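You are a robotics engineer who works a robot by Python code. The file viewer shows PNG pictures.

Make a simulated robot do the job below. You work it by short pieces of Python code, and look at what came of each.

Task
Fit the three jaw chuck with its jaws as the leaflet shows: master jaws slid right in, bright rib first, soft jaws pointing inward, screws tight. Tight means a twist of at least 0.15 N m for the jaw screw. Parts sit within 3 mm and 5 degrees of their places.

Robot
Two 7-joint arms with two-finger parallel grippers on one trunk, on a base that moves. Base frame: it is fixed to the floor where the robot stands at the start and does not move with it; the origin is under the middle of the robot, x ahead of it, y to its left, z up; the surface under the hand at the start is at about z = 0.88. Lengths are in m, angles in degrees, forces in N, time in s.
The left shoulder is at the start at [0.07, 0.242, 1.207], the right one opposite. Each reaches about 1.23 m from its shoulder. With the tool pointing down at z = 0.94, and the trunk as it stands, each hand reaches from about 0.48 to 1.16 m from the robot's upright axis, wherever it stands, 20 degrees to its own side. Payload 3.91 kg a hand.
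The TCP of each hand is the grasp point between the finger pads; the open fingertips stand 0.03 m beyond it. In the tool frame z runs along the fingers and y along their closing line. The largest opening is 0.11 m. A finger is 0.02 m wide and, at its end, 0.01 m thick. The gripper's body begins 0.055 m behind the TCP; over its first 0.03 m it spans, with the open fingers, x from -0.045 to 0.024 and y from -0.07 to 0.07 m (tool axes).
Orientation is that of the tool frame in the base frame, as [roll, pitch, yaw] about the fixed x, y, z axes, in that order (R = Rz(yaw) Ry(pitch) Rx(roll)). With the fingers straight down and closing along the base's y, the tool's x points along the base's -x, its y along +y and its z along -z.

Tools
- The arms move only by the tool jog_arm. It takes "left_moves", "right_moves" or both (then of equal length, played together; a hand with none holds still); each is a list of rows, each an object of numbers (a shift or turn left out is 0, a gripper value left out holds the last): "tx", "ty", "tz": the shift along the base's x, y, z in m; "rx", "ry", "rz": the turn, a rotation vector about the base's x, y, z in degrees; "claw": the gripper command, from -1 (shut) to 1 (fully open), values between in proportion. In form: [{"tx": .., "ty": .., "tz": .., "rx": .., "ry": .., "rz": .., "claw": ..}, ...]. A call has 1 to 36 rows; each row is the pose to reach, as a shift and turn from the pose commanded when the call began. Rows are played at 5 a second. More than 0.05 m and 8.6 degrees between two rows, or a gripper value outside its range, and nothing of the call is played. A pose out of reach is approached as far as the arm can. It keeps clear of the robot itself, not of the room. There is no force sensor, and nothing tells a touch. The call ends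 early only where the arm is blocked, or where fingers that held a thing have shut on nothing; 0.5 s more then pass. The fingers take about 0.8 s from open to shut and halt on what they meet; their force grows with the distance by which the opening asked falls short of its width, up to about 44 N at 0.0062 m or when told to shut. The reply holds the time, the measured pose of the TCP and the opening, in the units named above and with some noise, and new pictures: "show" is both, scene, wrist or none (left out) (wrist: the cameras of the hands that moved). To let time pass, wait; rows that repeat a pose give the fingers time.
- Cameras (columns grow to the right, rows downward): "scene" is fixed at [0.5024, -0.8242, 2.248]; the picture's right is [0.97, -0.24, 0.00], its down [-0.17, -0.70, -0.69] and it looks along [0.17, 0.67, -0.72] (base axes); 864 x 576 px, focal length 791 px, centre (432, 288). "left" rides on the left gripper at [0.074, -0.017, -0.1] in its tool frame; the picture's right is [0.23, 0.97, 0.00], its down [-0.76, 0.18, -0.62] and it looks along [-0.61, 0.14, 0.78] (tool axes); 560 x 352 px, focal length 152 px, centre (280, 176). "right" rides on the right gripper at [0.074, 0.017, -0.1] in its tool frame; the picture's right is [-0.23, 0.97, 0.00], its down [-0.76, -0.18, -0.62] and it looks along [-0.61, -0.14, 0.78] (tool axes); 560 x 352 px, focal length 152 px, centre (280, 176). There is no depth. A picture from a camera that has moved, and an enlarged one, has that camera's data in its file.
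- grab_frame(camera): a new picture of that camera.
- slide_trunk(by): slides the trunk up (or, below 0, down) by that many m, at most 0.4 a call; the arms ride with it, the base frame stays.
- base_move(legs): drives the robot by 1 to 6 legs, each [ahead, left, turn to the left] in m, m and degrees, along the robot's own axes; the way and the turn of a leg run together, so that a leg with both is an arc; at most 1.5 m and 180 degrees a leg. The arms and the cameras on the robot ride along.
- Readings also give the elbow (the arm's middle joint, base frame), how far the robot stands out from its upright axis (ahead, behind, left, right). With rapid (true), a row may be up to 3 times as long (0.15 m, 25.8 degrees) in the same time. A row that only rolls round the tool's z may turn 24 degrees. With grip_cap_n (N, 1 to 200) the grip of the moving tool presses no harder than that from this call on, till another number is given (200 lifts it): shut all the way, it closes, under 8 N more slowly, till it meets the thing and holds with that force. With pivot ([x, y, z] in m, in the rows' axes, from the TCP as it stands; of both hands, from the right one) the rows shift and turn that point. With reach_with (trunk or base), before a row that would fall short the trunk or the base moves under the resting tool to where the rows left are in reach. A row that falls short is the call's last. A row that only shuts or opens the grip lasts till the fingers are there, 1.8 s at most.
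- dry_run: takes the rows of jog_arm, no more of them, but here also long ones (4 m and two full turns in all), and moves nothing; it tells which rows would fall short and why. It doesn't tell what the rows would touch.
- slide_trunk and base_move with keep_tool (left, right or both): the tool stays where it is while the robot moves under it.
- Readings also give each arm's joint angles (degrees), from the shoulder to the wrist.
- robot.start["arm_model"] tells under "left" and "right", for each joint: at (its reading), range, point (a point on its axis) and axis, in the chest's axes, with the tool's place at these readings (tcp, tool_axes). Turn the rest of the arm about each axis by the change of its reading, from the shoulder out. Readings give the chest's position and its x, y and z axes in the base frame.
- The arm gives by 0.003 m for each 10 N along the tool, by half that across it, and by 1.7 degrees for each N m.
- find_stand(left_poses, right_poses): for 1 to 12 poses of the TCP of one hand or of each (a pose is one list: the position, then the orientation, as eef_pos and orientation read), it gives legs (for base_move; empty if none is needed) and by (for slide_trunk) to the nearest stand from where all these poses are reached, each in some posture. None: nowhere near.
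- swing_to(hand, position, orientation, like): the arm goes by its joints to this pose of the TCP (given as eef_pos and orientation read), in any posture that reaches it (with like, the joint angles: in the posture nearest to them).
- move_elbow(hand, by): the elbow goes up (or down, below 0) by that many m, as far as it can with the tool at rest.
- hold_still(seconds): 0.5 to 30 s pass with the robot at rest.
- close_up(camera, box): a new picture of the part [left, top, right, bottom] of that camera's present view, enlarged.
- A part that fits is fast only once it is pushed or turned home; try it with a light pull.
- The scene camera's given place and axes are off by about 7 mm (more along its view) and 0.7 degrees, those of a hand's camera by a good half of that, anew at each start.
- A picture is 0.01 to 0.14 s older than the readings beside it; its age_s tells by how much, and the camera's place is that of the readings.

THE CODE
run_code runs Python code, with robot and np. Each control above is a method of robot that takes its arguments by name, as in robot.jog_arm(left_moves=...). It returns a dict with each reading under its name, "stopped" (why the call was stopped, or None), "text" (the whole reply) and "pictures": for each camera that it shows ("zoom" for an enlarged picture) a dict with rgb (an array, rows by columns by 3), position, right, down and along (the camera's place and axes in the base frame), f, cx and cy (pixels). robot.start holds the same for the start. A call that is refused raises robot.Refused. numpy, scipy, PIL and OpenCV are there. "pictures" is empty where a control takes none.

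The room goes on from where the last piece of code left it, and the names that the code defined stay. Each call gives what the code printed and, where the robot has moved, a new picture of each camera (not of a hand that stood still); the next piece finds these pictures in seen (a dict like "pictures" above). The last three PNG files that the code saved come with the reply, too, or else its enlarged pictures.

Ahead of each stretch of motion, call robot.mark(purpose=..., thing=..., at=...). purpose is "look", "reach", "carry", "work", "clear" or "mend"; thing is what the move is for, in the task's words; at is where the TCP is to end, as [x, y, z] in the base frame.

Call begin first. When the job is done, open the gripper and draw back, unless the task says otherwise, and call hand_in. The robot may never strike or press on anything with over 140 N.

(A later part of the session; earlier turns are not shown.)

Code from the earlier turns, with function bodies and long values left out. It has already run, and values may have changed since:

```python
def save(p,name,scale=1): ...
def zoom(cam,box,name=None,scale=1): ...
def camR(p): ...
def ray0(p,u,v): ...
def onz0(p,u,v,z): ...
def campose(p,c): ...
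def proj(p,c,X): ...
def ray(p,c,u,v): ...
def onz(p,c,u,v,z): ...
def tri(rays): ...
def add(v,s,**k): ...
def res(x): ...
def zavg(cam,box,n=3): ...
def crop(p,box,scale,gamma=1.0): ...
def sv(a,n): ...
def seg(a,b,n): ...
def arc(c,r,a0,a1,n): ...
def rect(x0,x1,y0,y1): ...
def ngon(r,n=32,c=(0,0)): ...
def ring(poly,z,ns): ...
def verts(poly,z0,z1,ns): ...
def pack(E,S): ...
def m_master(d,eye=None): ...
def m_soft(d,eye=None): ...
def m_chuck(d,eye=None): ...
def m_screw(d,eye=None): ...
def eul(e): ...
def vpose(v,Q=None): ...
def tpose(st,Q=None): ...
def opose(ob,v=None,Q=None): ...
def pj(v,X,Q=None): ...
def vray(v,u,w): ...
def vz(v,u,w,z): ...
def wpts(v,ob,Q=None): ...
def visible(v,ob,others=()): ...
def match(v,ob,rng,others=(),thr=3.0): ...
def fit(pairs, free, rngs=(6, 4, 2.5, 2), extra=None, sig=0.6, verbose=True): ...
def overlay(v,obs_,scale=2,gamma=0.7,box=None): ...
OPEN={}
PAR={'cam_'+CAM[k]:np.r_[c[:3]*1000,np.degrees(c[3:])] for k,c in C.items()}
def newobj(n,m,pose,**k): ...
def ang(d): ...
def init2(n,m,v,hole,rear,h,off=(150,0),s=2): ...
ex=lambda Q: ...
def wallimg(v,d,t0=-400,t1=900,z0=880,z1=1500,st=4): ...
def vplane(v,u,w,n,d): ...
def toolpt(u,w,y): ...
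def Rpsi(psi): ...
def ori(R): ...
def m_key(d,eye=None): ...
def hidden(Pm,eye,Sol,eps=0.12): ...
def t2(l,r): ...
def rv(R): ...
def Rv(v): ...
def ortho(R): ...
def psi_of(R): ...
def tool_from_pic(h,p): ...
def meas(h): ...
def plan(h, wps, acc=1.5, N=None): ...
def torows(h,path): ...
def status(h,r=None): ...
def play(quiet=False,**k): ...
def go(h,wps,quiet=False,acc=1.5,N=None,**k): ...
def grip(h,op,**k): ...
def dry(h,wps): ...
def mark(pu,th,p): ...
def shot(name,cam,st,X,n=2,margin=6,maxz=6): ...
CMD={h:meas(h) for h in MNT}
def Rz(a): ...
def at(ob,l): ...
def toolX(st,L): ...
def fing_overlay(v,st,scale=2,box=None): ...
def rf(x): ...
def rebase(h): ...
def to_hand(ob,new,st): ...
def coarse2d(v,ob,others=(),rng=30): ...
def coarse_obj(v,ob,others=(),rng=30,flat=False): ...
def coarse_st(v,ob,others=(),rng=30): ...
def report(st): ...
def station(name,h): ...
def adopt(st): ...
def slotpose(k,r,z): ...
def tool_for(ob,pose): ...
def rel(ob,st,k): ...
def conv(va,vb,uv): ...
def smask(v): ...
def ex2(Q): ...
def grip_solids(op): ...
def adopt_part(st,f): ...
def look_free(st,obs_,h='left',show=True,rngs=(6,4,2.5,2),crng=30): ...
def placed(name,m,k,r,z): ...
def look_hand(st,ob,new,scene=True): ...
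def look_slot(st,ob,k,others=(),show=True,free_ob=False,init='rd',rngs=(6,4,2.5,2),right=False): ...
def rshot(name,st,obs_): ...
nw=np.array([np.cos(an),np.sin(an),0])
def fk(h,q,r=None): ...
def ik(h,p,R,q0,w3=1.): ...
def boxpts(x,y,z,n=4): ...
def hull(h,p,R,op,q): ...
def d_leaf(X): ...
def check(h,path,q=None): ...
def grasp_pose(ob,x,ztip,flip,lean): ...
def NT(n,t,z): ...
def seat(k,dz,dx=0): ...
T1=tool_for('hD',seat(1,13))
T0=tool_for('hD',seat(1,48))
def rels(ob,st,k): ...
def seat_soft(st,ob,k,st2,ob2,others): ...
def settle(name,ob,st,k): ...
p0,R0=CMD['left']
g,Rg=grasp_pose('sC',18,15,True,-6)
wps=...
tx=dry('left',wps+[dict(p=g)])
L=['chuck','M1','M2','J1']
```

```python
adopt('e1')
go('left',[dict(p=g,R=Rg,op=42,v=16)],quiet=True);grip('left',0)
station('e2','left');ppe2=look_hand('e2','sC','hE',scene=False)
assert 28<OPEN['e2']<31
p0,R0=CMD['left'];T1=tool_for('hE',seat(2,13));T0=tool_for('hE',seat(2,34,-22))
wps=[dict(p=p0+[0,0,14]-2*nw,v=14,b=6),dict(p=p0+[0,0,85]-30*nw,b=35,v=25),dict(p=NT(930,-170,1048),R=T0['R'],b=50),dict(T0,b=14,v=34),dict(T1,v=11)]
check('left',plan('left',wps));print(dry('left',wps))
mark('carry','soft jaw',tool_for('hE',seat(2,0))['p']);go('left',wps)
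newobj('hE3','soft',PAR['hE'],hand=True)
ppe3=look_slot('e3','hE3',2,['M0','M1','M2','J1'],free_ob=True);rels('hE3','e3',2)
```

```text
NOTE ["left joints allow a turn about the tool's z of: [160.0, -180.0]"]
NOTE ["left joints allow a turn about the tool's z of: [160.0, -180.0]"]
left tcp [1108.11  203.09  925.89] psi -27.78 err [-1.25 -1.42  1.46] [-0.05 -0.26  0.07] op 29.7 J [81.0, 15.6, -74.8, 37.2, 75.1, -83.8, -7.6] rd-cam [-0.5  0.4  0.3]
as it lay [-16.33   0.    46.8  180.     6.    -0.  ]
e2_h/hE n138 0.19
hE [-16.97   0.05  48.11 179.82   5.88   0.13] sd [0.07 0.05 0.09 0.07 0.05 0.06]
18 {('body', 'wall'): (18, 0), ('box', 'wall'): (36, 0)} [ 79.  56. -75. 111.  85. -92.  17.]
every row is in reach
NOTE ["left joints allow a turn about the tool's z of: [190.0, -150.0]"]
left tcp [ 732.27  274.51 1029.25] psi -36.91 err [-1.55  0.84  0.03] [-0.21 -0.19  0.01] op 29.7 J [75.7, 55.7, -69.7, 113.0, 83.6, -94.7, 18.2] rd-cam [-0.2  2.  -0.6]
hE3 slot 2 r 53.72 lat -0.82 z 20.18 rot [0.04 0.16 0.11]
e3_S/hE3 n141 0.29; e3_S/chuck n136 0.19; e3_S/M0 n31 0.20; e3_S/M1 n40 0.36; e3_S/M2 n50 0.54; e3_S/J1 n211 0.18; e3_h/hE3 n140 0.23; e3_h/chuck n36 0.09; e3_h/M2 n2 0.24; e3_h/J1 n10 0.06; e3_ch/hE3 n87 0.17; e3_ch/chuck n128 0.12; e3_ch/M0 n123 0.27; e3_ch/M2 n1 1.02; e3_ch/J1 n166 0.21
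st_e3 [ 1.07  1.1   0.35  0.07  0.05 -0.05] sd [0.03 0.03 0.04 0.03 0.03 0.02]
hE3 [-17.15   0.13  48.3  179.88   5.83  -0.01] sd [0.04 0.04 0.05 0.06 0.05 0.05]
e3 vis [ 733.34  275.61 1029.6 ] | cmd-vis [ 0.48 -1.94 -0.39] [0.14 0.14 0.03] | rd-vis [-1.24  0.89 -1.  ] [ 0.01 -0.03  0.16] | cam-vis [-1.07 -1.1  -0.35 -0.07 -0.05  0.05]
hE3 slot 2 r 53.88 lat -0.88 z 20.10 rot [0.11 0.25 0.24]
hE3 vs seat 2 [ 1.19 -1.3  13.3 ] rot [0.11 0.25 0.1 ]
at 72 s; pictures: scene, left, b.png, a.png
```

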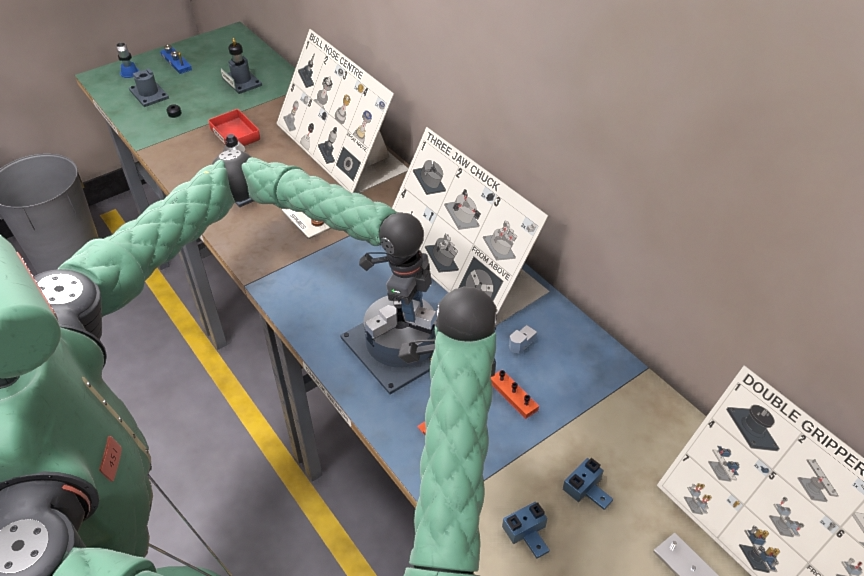

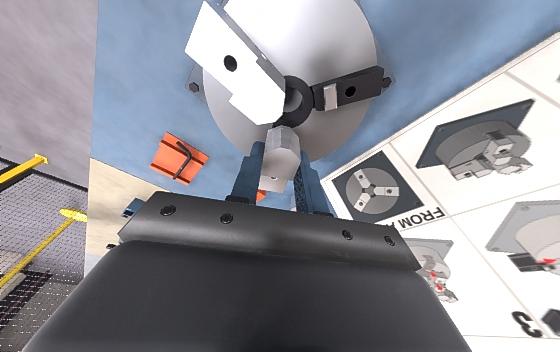

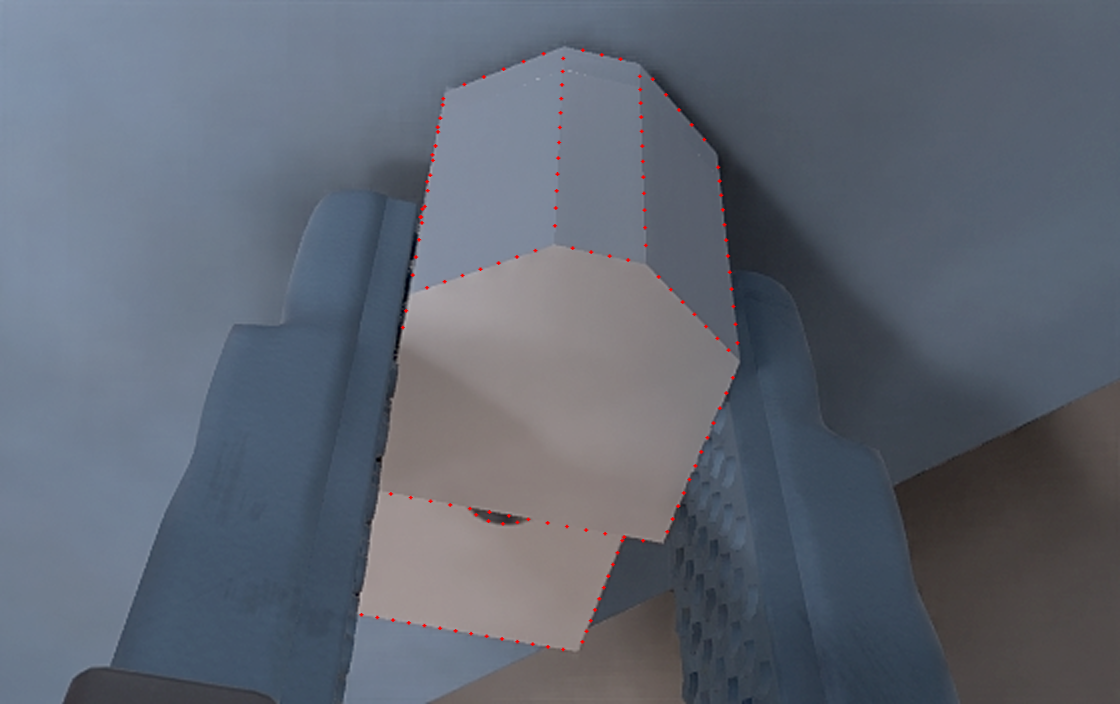

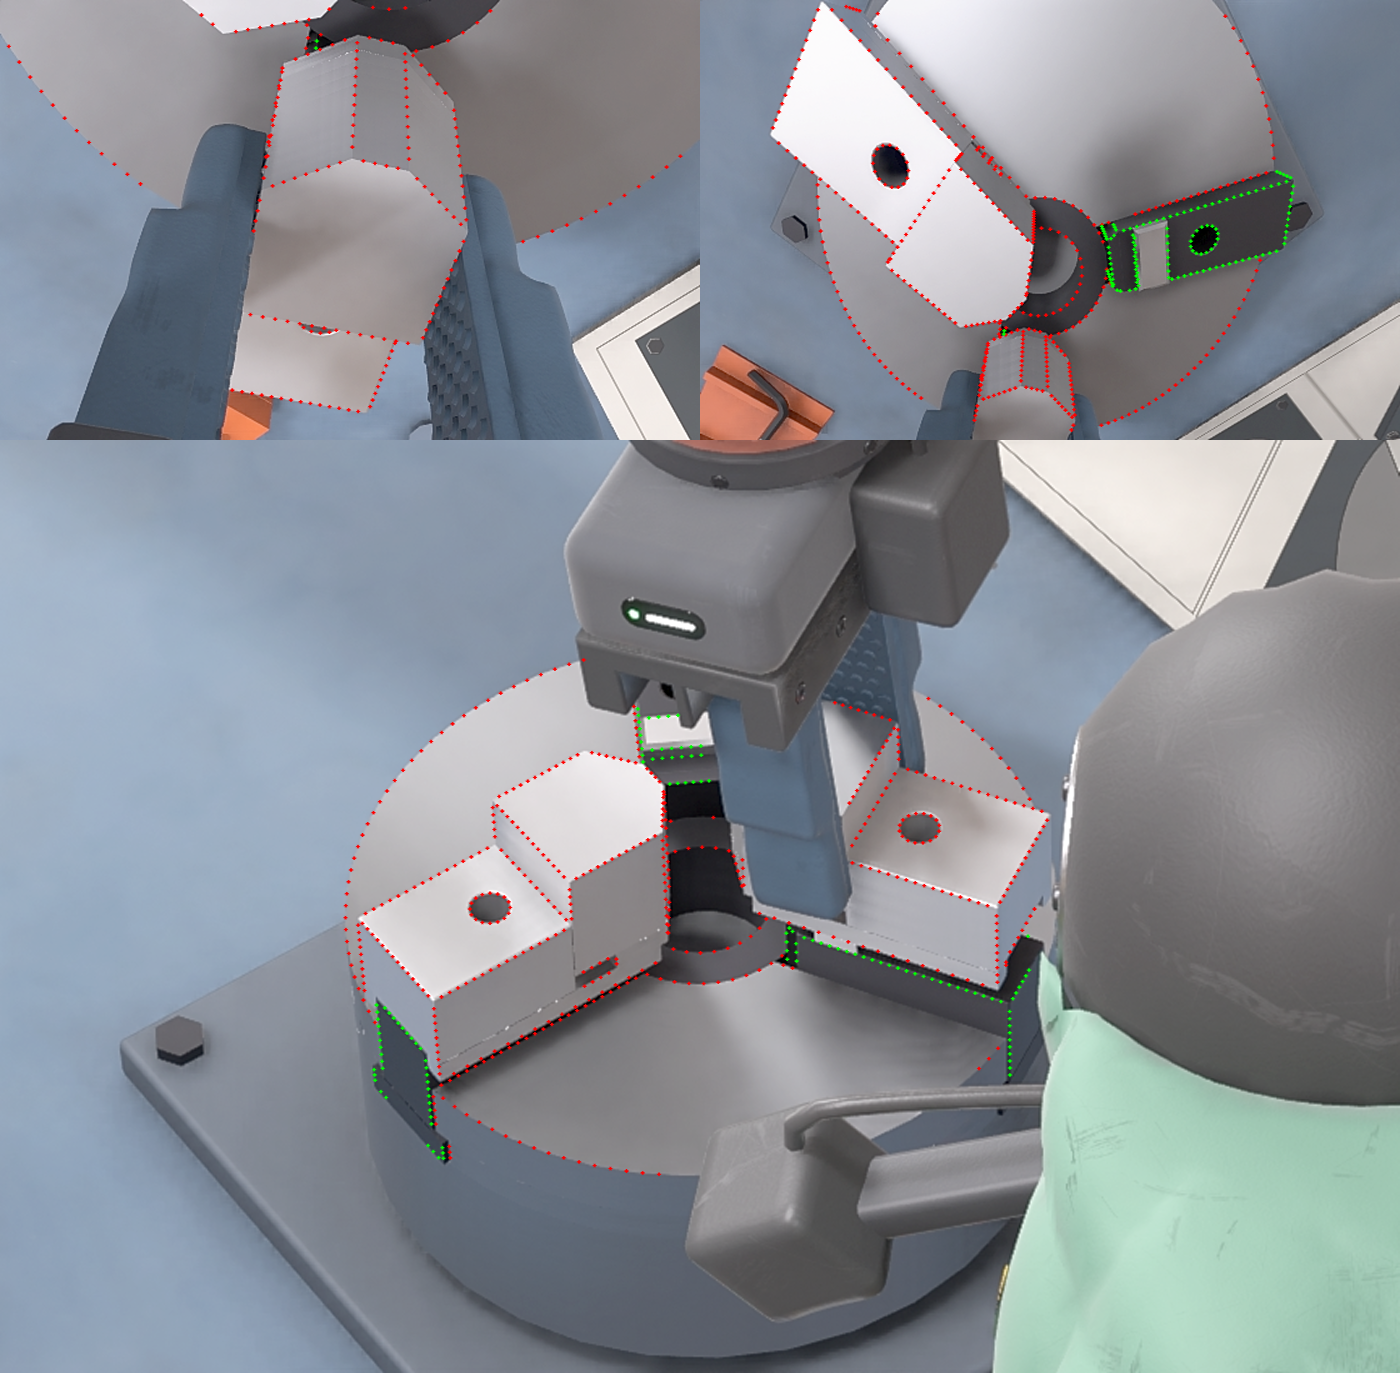

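```python
ppe4=seat_soft('e3','hE3',2,'e4','hE4',['M0','M1','M2','J1'])
```

```text
NOTE ["left joints allow a turn about the tool's z of: [190.0, -150.0]"]
left tcp [ 733.58  273.72 1016.6 ] psi -36.89 err [ 0.07 -0.06  1.  ] [ 0.03 -0.23  0.2 ] op 29.7 J [74.8, 55.6, -70.1, 113.0, 82.4, -94.1, 18.2] rd-cam [-0.5  0.4  0.8]
hE4 slot 2 r 55.09 lat -0.08 z 7.08 rot [-0.18  0.09  0.19]
e4_S/hE4 n129 0.22; e4_S/chuck n125 0.19; e4_S/M0 n8 0.18; e4_S/M1 n40 0.36; e4_S/M2 n8 0.55; e4_S/J1 n207 0.21; e4_h/hE4 n133 0.25; e4_h/chuck n30 0.20; e4_h/J1 n17 0.17; e4_ch/hE4 n84 0.12; e4_ch/chuck n121 0.12; e4_ch/M0 n122 0.30; e4_ch/J1 n159 0.24
st_e4 [ 0.24  0.25 -0.02  0.08  0.07 -0.15] sd [0.02 0.03 0.04 0.03 0.03 0.02]
hE4 [-17.06   0.11  48.2  179.88   5.87  -0.01] sd [0.04 0.04 0.04 0.06 0.05 0.06]
e4 vis [ 733.82  273.97 1016.58] | cmd-vis [-0.31 -0.19 -0.98] [-0.11  0.17 -0.05] | rd-vis [-0.72  0.13  0.82] [-0.06  0.04  0.03] | cam-vis [-0.24 -0.25  0.02 -0.08 -0.07  0.15]
hE4 slot 2 r 55.01 lat -0.07 z 7.10 rot [-0.19  0.03  0.2 ]
hE4 vs seat 2 [ 0.07 -0.49  0.3 ] rot [-0.19  0.03  0.06]
at 74 s; pictures: scene, left, a.png
```

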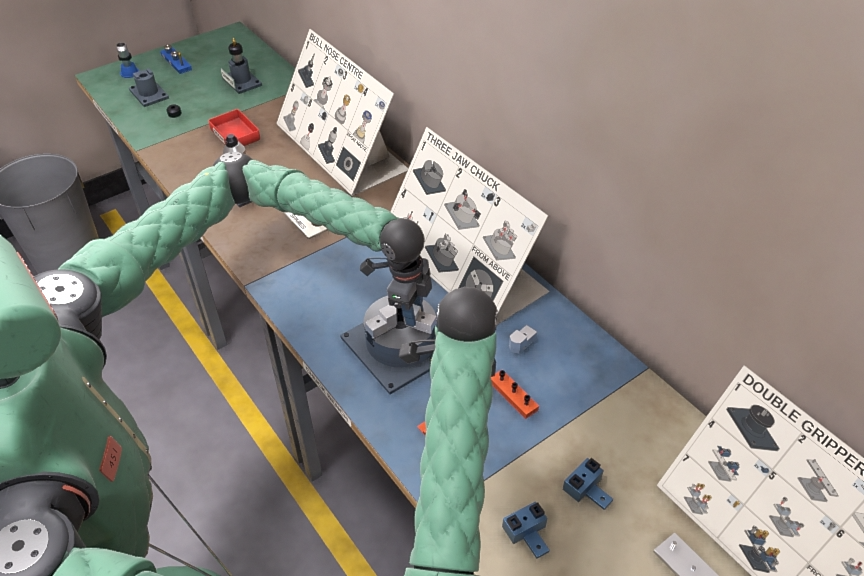

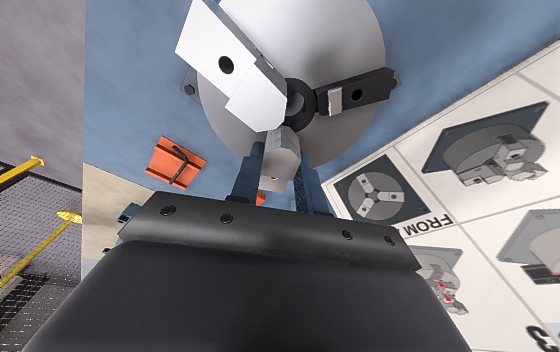

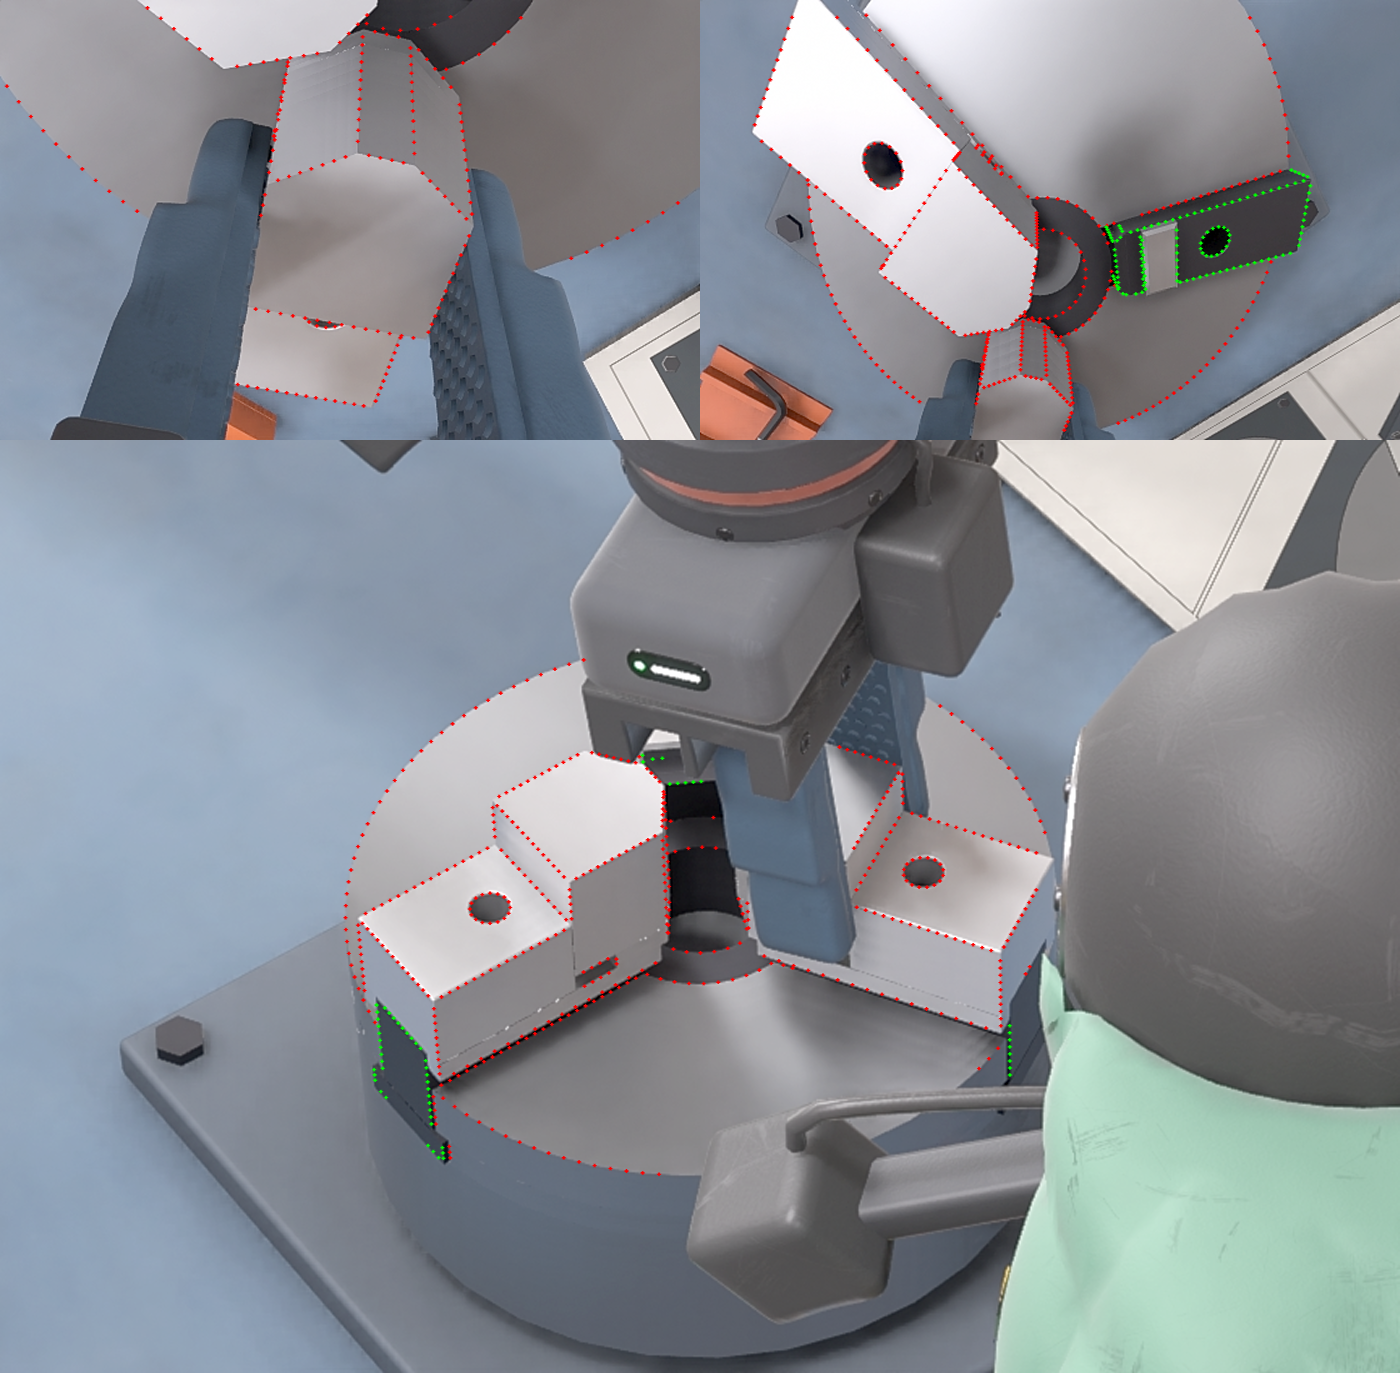

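```python
settle('J2','hE4','e4',2)
adopt_part('e4',0.5);p0,R0=CMD['left']
g,Rg=grasp_pose('sB',12,14,True,0)
wps=[dict(p=p0+[0,0,36],v=15,b=8,op=44),dict(p=p0+[25,-5,60],op=48,b=20,v=25,R=Rz(10)@R0),dict(p=g+[-70,5,118],R=Rz(-12)@Rg,op=52,b=40),dict(p=g+[0,0,70],R=Rg,b=18,v=30),dict(p=g+[0,0,42],R=Rg,v=16)]
check('left',plan('left',wps+[dict(p=g)]));tx=dry('left',wps+[dict(p=g)]);print(tx);assert tx.startswith('every')
mark('clear','soft jaw',p0+[0,0,60]);grip('left',42,quiet=True)
mark('reach','soft jaw',g);go('left',wps)
ppf1=look_free('f1',['sB','w0','w1'])
shot('f1_S','scene','f1',['chuck','J1','J2'],3);smask('f1_S');L=['chuck','M0','M1','M2','J1','J2']
fit({'f1_S':L},{k:[0,1,5] for k in ('J1','J2')},rngs=(3,2));rel('J1',None,1);rel('J2',None,2);sv(overlay('f1_S',L,1.5),'b.png')
```

```text
17 {('fing', 'leaf'): (35, 15), ('body', 'leaf'): (19, 16)} [ 74.  30. -70.  68.  73. -95.  68.]
every row is in reach
NOTE ["left joints allow a turn about the tool's z of: [190.0, -150.0]"]
NOTE ["left joints allow a turn about the tool's z of: [240.0, -100.0]"]
left tcp [967.54 229.35 964.5 ] psi 32.90 err [-0.94  0.79 -1.08] [-0.01  0.32  0.08] op 52.8 J [77.7, 32.2, -72.6, 71.9, 76.5, -96.6, 70.1] rd-cam [ 0.3 -1.9  1.8]
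f1_sB/sB n205 0.11
st_f1 [-0.53  0.17  1.01  0.01  0.05 -0.01] sd [0.06 0.06 0.1  0.05 0.05 0.04]
f1 vis [967.01 229.52 965.5 ] | cmd-vis [ 1.47 -0.96  0.08] [ 0.   -0.37 -0.06] | rd-vis [ 0.79 -2.12  0.8 ] [-0.13  0.02  0.01] | cam-vis [ 0.53 -0.17 -1.01 -0.01 -0.05  0.01]
n 734 med px 0.20
J1 [657.05 273.74 970.12   0.     0.    22.72] sd [0.02 0.03 0.08]
J2 [751.75 261.09 970.1    0.     0.   143.07] sd [0.02 0.03 0.08]
J1 slot 1 r 54.47 lat 0.78 z 6.83 rot [ 0.    0.   -0.07]
J2 slot 2 r 55.16 lat -0.42 z 6.81 rot [0.   0.   0.28]
at 79 s; pictures: scene, left, a.png, b.png
```

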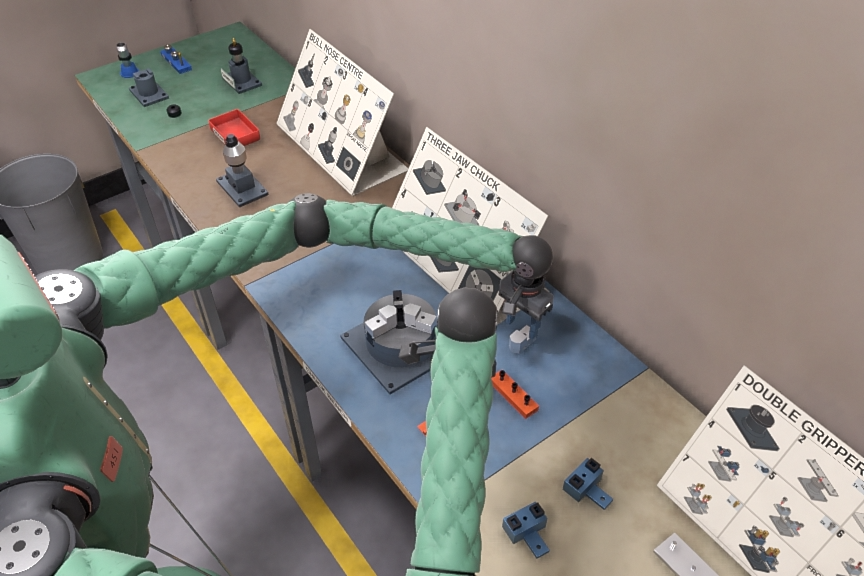

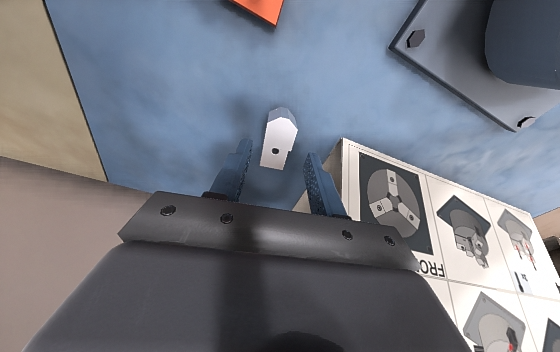

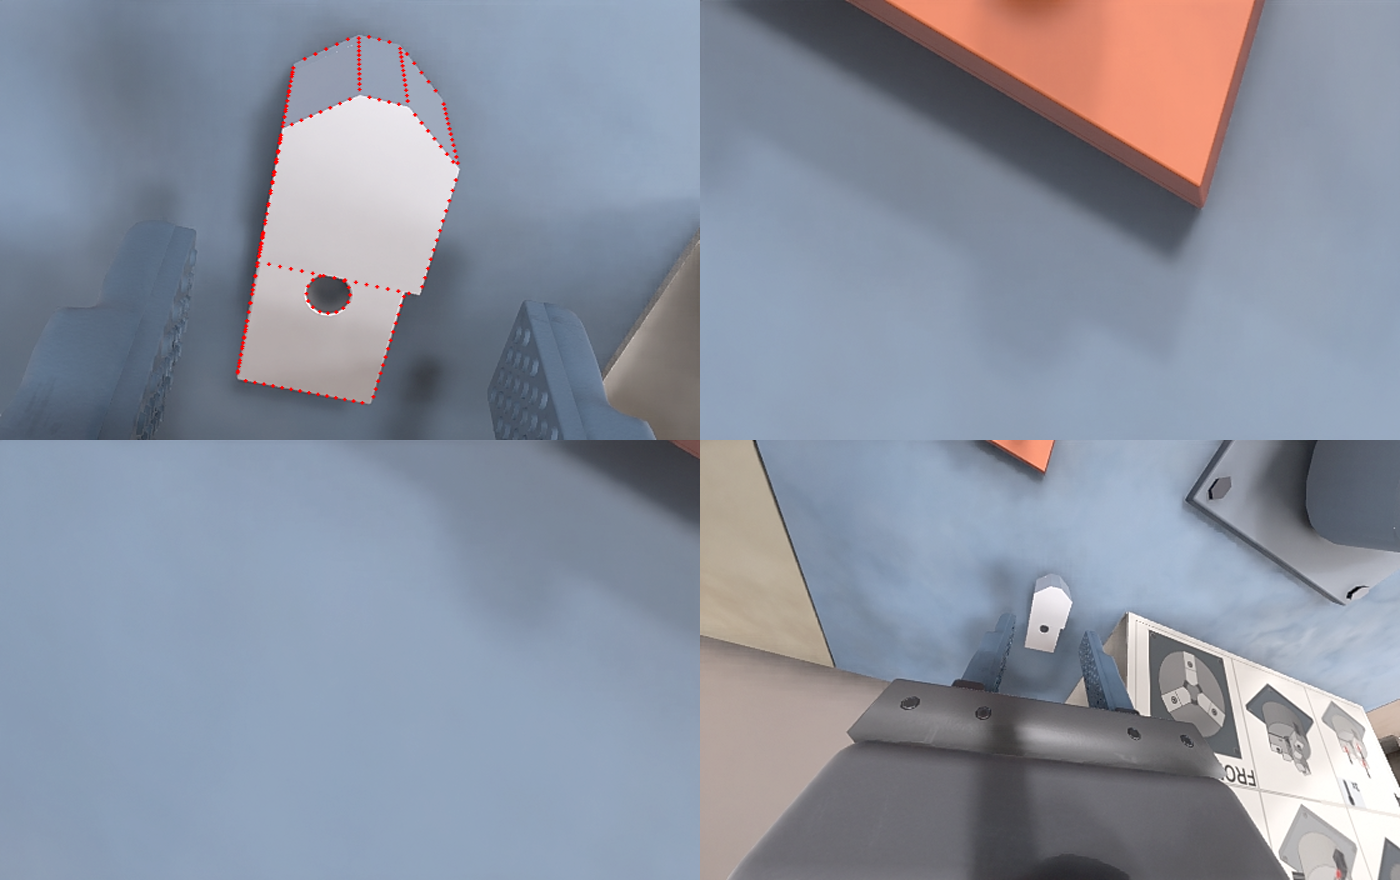

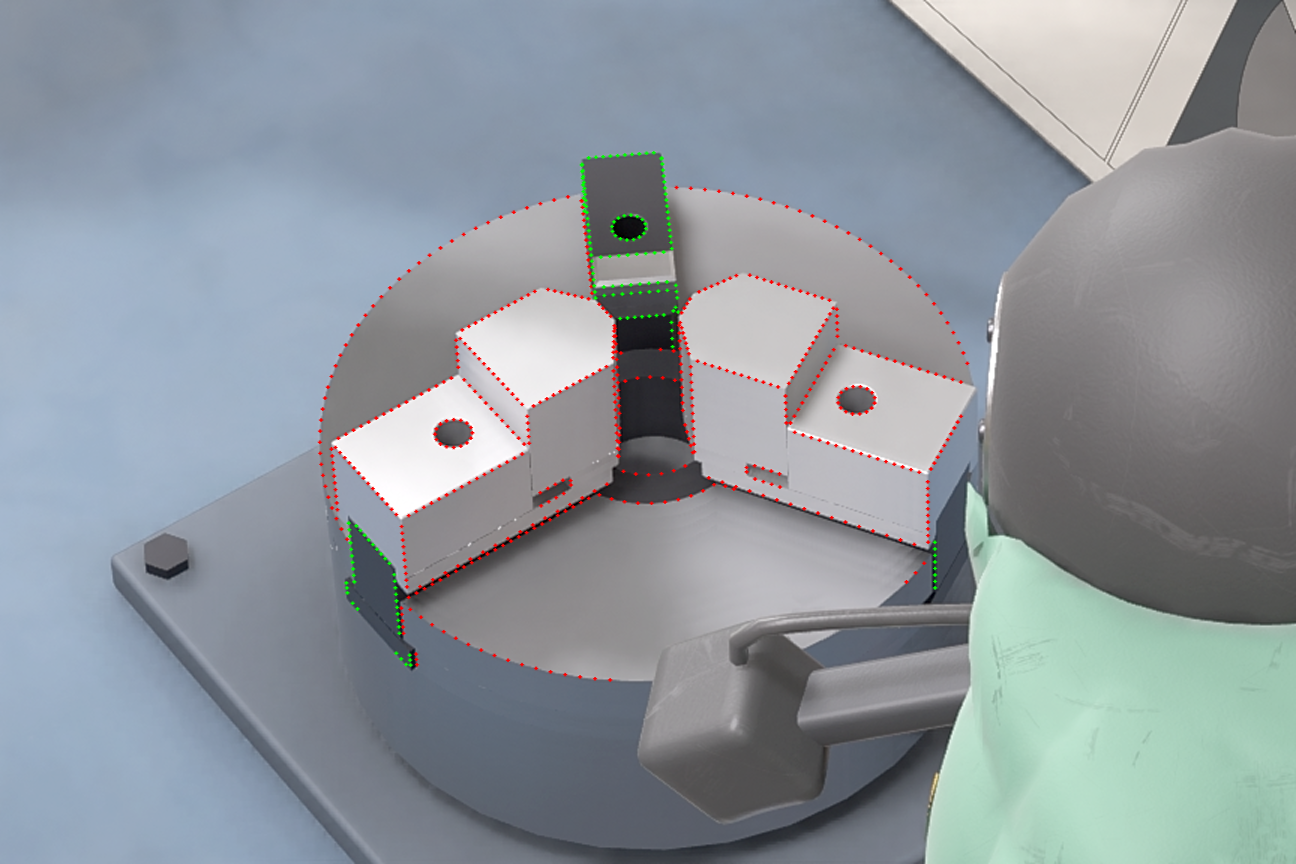

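```python
adopt('f1')
go('left',[dict(p=g,R=Rg,op=42,v=16)],quiet=True);grip('left',0)
station('f2','left');ppf2=look_hand('f2','sB','hF',scene=False)
assert 28<OPEN['f2']<31
p0,R0=CMD['left'];T1=tool_for('hF',seat(0,13));T0=tool_for('hF',seat(0,56,-6))
wps=[dict(p=p0+[0,0,16],v=14,b=6),dict(p=p0+[0,0,100]-35*nw,R=Rz(6)@R0,b=35,v=28),dict(p=NT(870,-50,1078),R=Rz(-14)@T0['R'],b=50),dict(T0,b=20,v=34),dict(T1,v=13)]
check('left',plan('left',wps));tx=dry('left',wps);print(tx);assert tx.startswith('every')
mark('carry','soft jaw',tool_for('hF',seat(0,0))['p']);go('left',wps)
newobj('hF3','soft',PAR['hF'],hand=True)
ppf3=look_slot('f3','hF3',0,['M0','M1','M2','J1','J2'],free_ob=True);rels('hF3','f3',0)
```

```text
NOTE ["left joints allow a turn about the tool's z of: [240.0, -100.0]"]
NOTE ["left joints allow a turn about the tool's z of: [240.0, -100.0]"]
left tcp [968.6  227.69 924.23] psi 32.86 err [ 0.11 -0.88  0.65] [ 0.03 -0.32  0.03] op 29.9 J [75.2, 31.8, -72.8, 71.1, 74.5, -93.9, 69.6] rd-cam [0.7 0.1 0.9]
as it lay [-12.  -0.  44. 180.   0.  -0.]
f2_h/hF n172 0.19
hF [-11.65   0.2   44.93 179.7    0.25   0.07] sd [0.06 0.04 0.07 0.06 0.05 0.06]
16 {('body', 'leaf'): (21, 0)} [ 77.  60. -73. 112.  86. -98. 133.]
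every row is in reach
NOTE ["left joints allow a turn about the tool's z of: [300.0, -40.0]"]
left tcp [ 711.68  338.05 1028.8 ] psi 82.50 err [-1.3   1.01  0.81] [ 0.06 -0.11  0.07] op 29.9 J [75.1, 60.2, -69.2, 113.1, 85.2, -99.6, 133.5] rd-cam [ 1.4 -1.4 -1.2]
hF3 slot 0 r 55.58 lat 0.49 z 19.61 rot [ 0.12  0.03 -0.36]
f3_S/hF3 n135 0.28; f3_S/chuck n134 0.17; f3_S/M0 n5 0.03; f3_S/M1 n40 0.27; f3_S/M2 n8 0.80; f3_S/J1 n210 0.17; f3_S/J2 n199 0.19; f3_h/hF3 n176 0.21; f3_h/chuck n41 0.10; f3_h/J1 n20 0.25; f3_ch/hF3 n124 0.16; f3_ch/chuck n93 0.09; f3_ch/J1 n188 0.18; f3_ch/J2 n150 0.21
st_f3 [ 1.69 -0.62 -1.02 -0.05 -0.01 -0.01] sd [0.03 0.02 0.04 0.03 0.02 0.02]
hF3 [-11.65   0.26  44.93 179.71   0.2   -0.01] sd [0.05 0.04 0.06 0.05 0.04 0.05]
f3 vis [ 713.37  337.44 1027.79] | cmd-vis [-0.38 -0.39  0.21] [-0.01  0.12 -0.06] | rd-vis [-0.27 -0.74 -0.19] [ 0.03  0.02 -0.1 ] | cam-vis [-1.69  0.62  1.02  0.05  0.01  0.01]
hF3 slot 0 r 55.58 lat 0.44 z 19.62 rot [ 0.13  0.07 -0.28]
hF3 vs seat 0 [-0.46  0.34 12.79] rot [0.13 0.07 0.15]
at 86 s; pictures: scene, left, b.png, a.png
```

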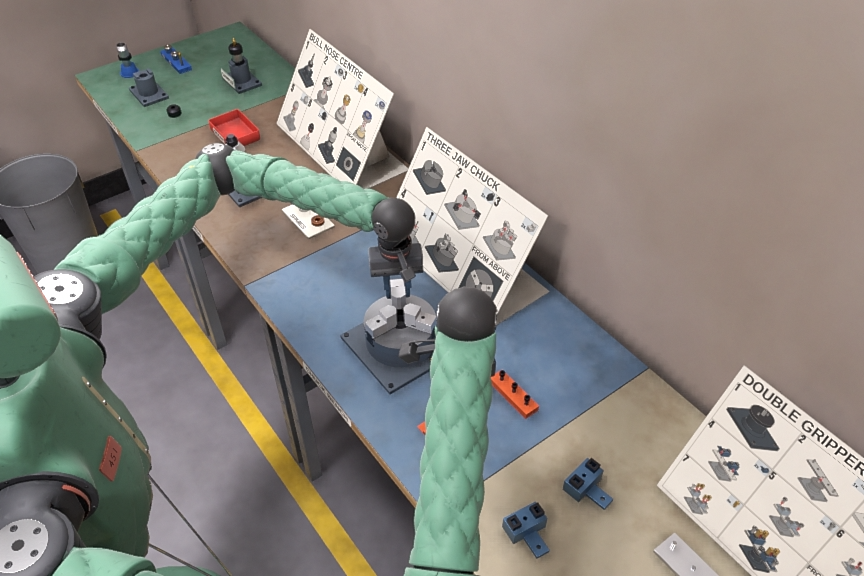

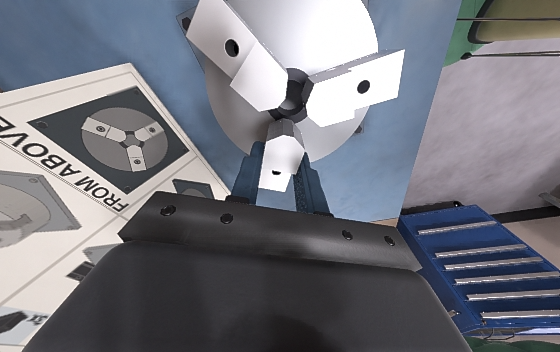

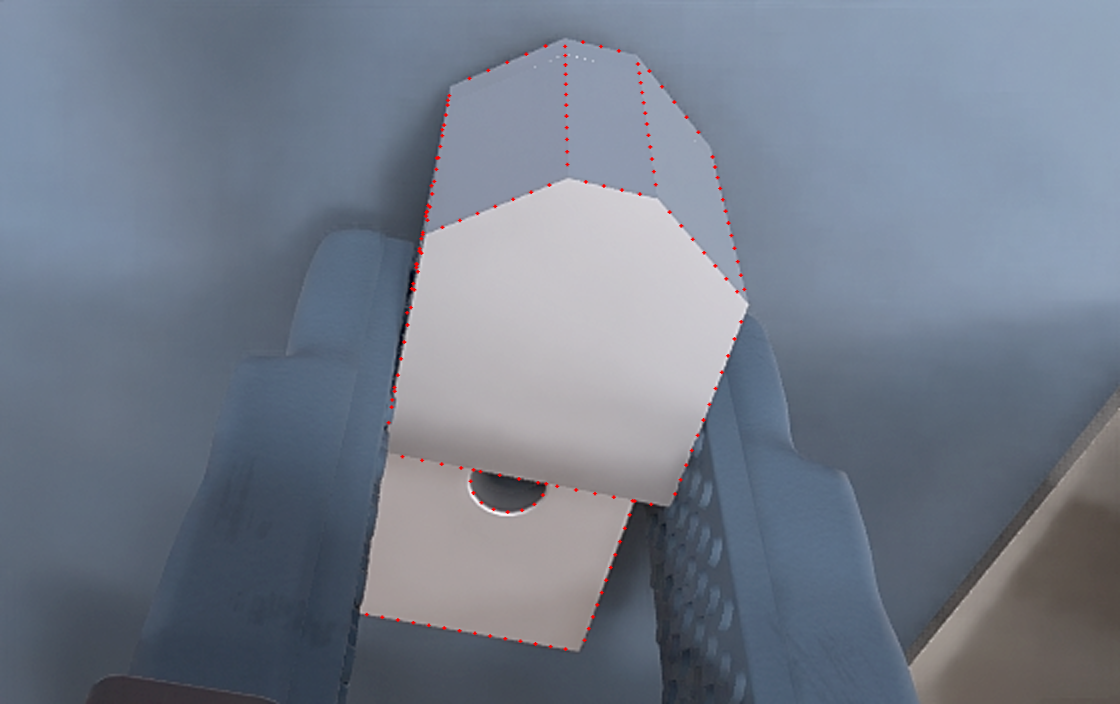

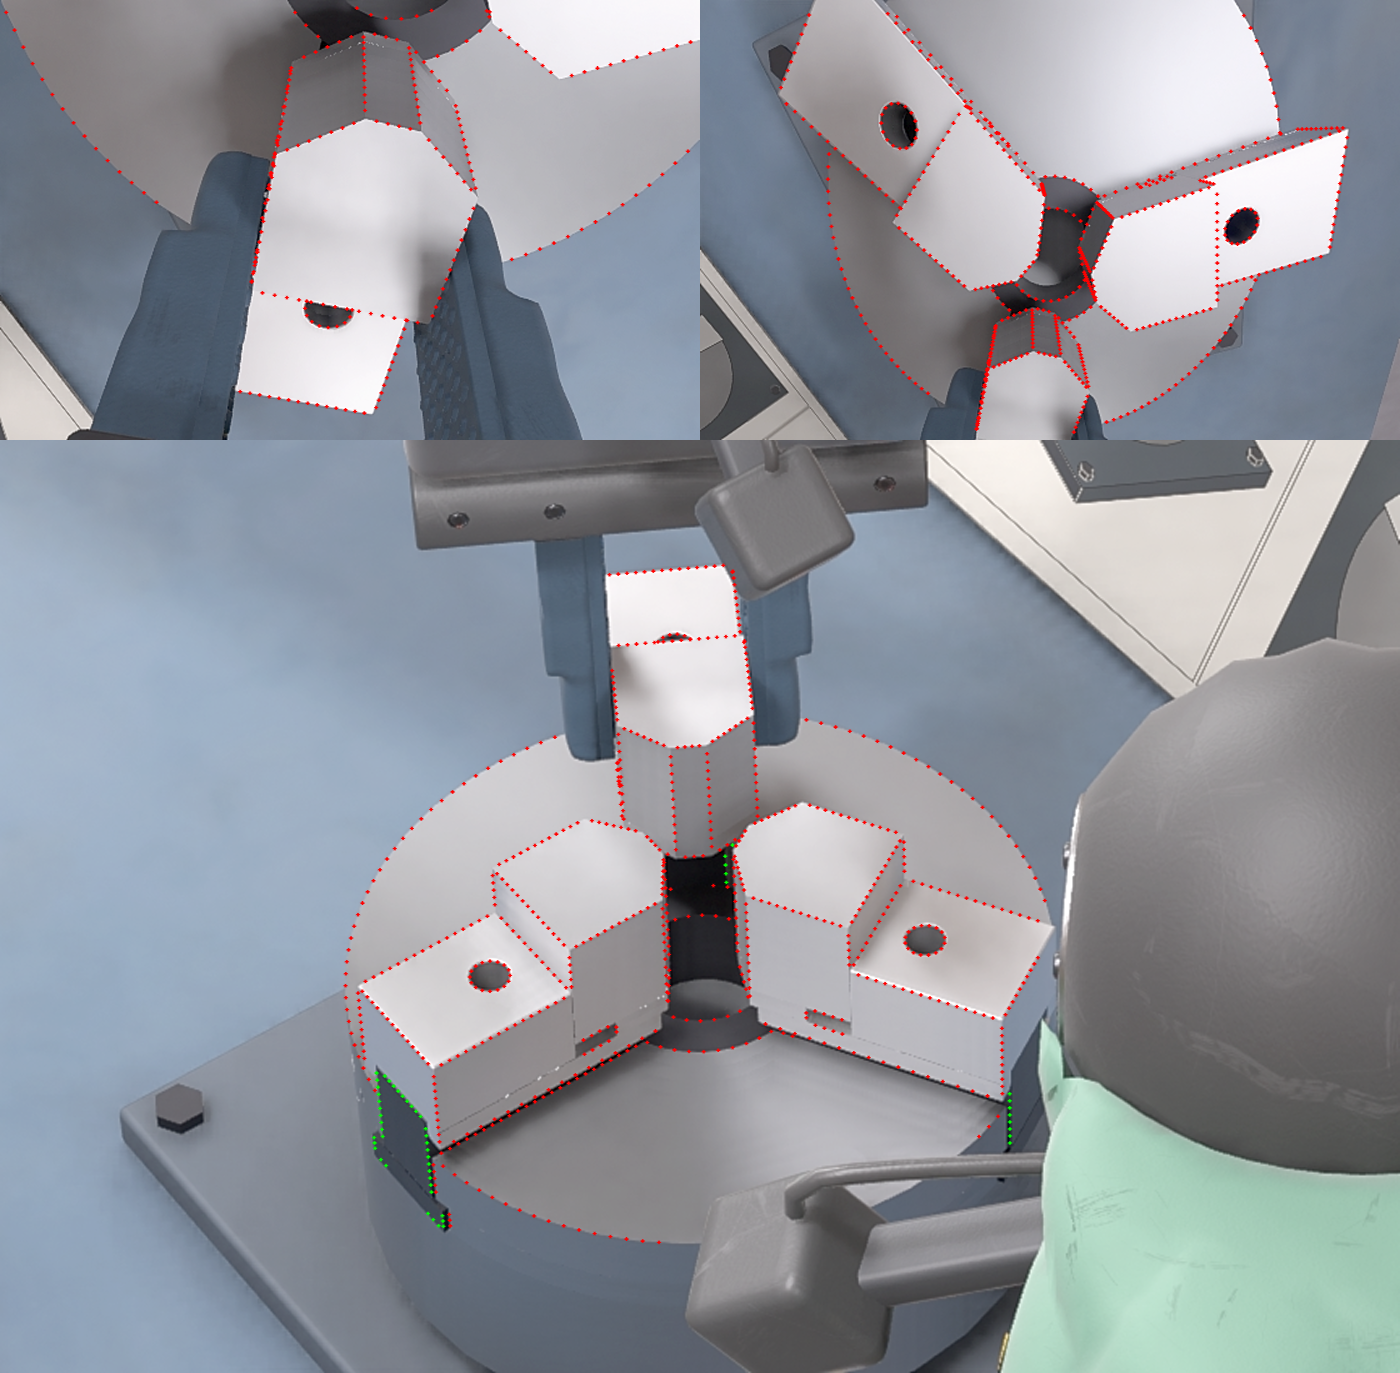

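```python
ppf4=seat_soft('f3','hF3',0,'f4','hF4',['M0','M1','M2','J1','J2'])
settle('J0','hF4','f4',0)
z=zavg('scene',[385,195,475,255],3);sv(crop(z,[100,0,600,520],2.2),'b.png')
```

```text
NOTE ["left joints allow a turn about the tool's z of: [300.0, -40.0]"]
left tcp [ 712.74  337.14 1015.32] psi 82.59 err [-0.28  0.22  1.11] [0.51 0.51 0.25] op 29.9 J [74.3, 59.8, -69.7, 112.7, 84.6, -99.5, 133.5] rd-cam [ 0.4 -1.5 -0.6]
hF4 slot 0 r 54.94 lat 0.42 z 7.23 rot [-0.57  0.37 -0.24]
f4_S/hF4 n126 0.27; f4_S/chuck n130 0.16; f4_S/M1 n40 0.29; f4_S/M2 n8 0.72; f4_S/J1 n211 0.20; f4_S/J2 n199 0.20; f4_h/hF4 n175 0.25; f4_h/chuck n34 0.16; f4_h/J1 n26 0.19; f4_h/J2 n11 0.12; f4_ch/hF4 n132 0.15; f4_ch/chuck n83 0.10; f4_ch/J1 n186 0.20; f4_ch/J2 n146 0.19
st_f4 [ 1.05 -0.64  0.01 -0.07  0.01 -0.06] sd [0.02 0.02 0.03 0.02 0.02 0.02]
hF4 [-11.65   0.37  44.93 179.65   0.21  -0.13] sd [0.05 0.04 0.06 0.05 0.04 0.05]
f4 vis [ 713.79  336.5  1015.33] | cmd-vis [-0.77  0.42 -1.12] [-0.44 -0.52 -0.19] | rd-vis [-0.69 -0.9  -0.63] [ 0.03  0.02 -0.13] | cam-vis [-1.05  0.64 -0.01  0.07 -0.01  0.06]
hF4 slot 0 r 54.94 lat 0.32 z 7.23 rot [-0.62  0.37 -0.12]
hF4 vs seat 0 [0.18 0.23 0.4 ] rot [-0.63  0.36  0.3 ]
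at 88 s; pictures: scene, left, a.png, b.png
```

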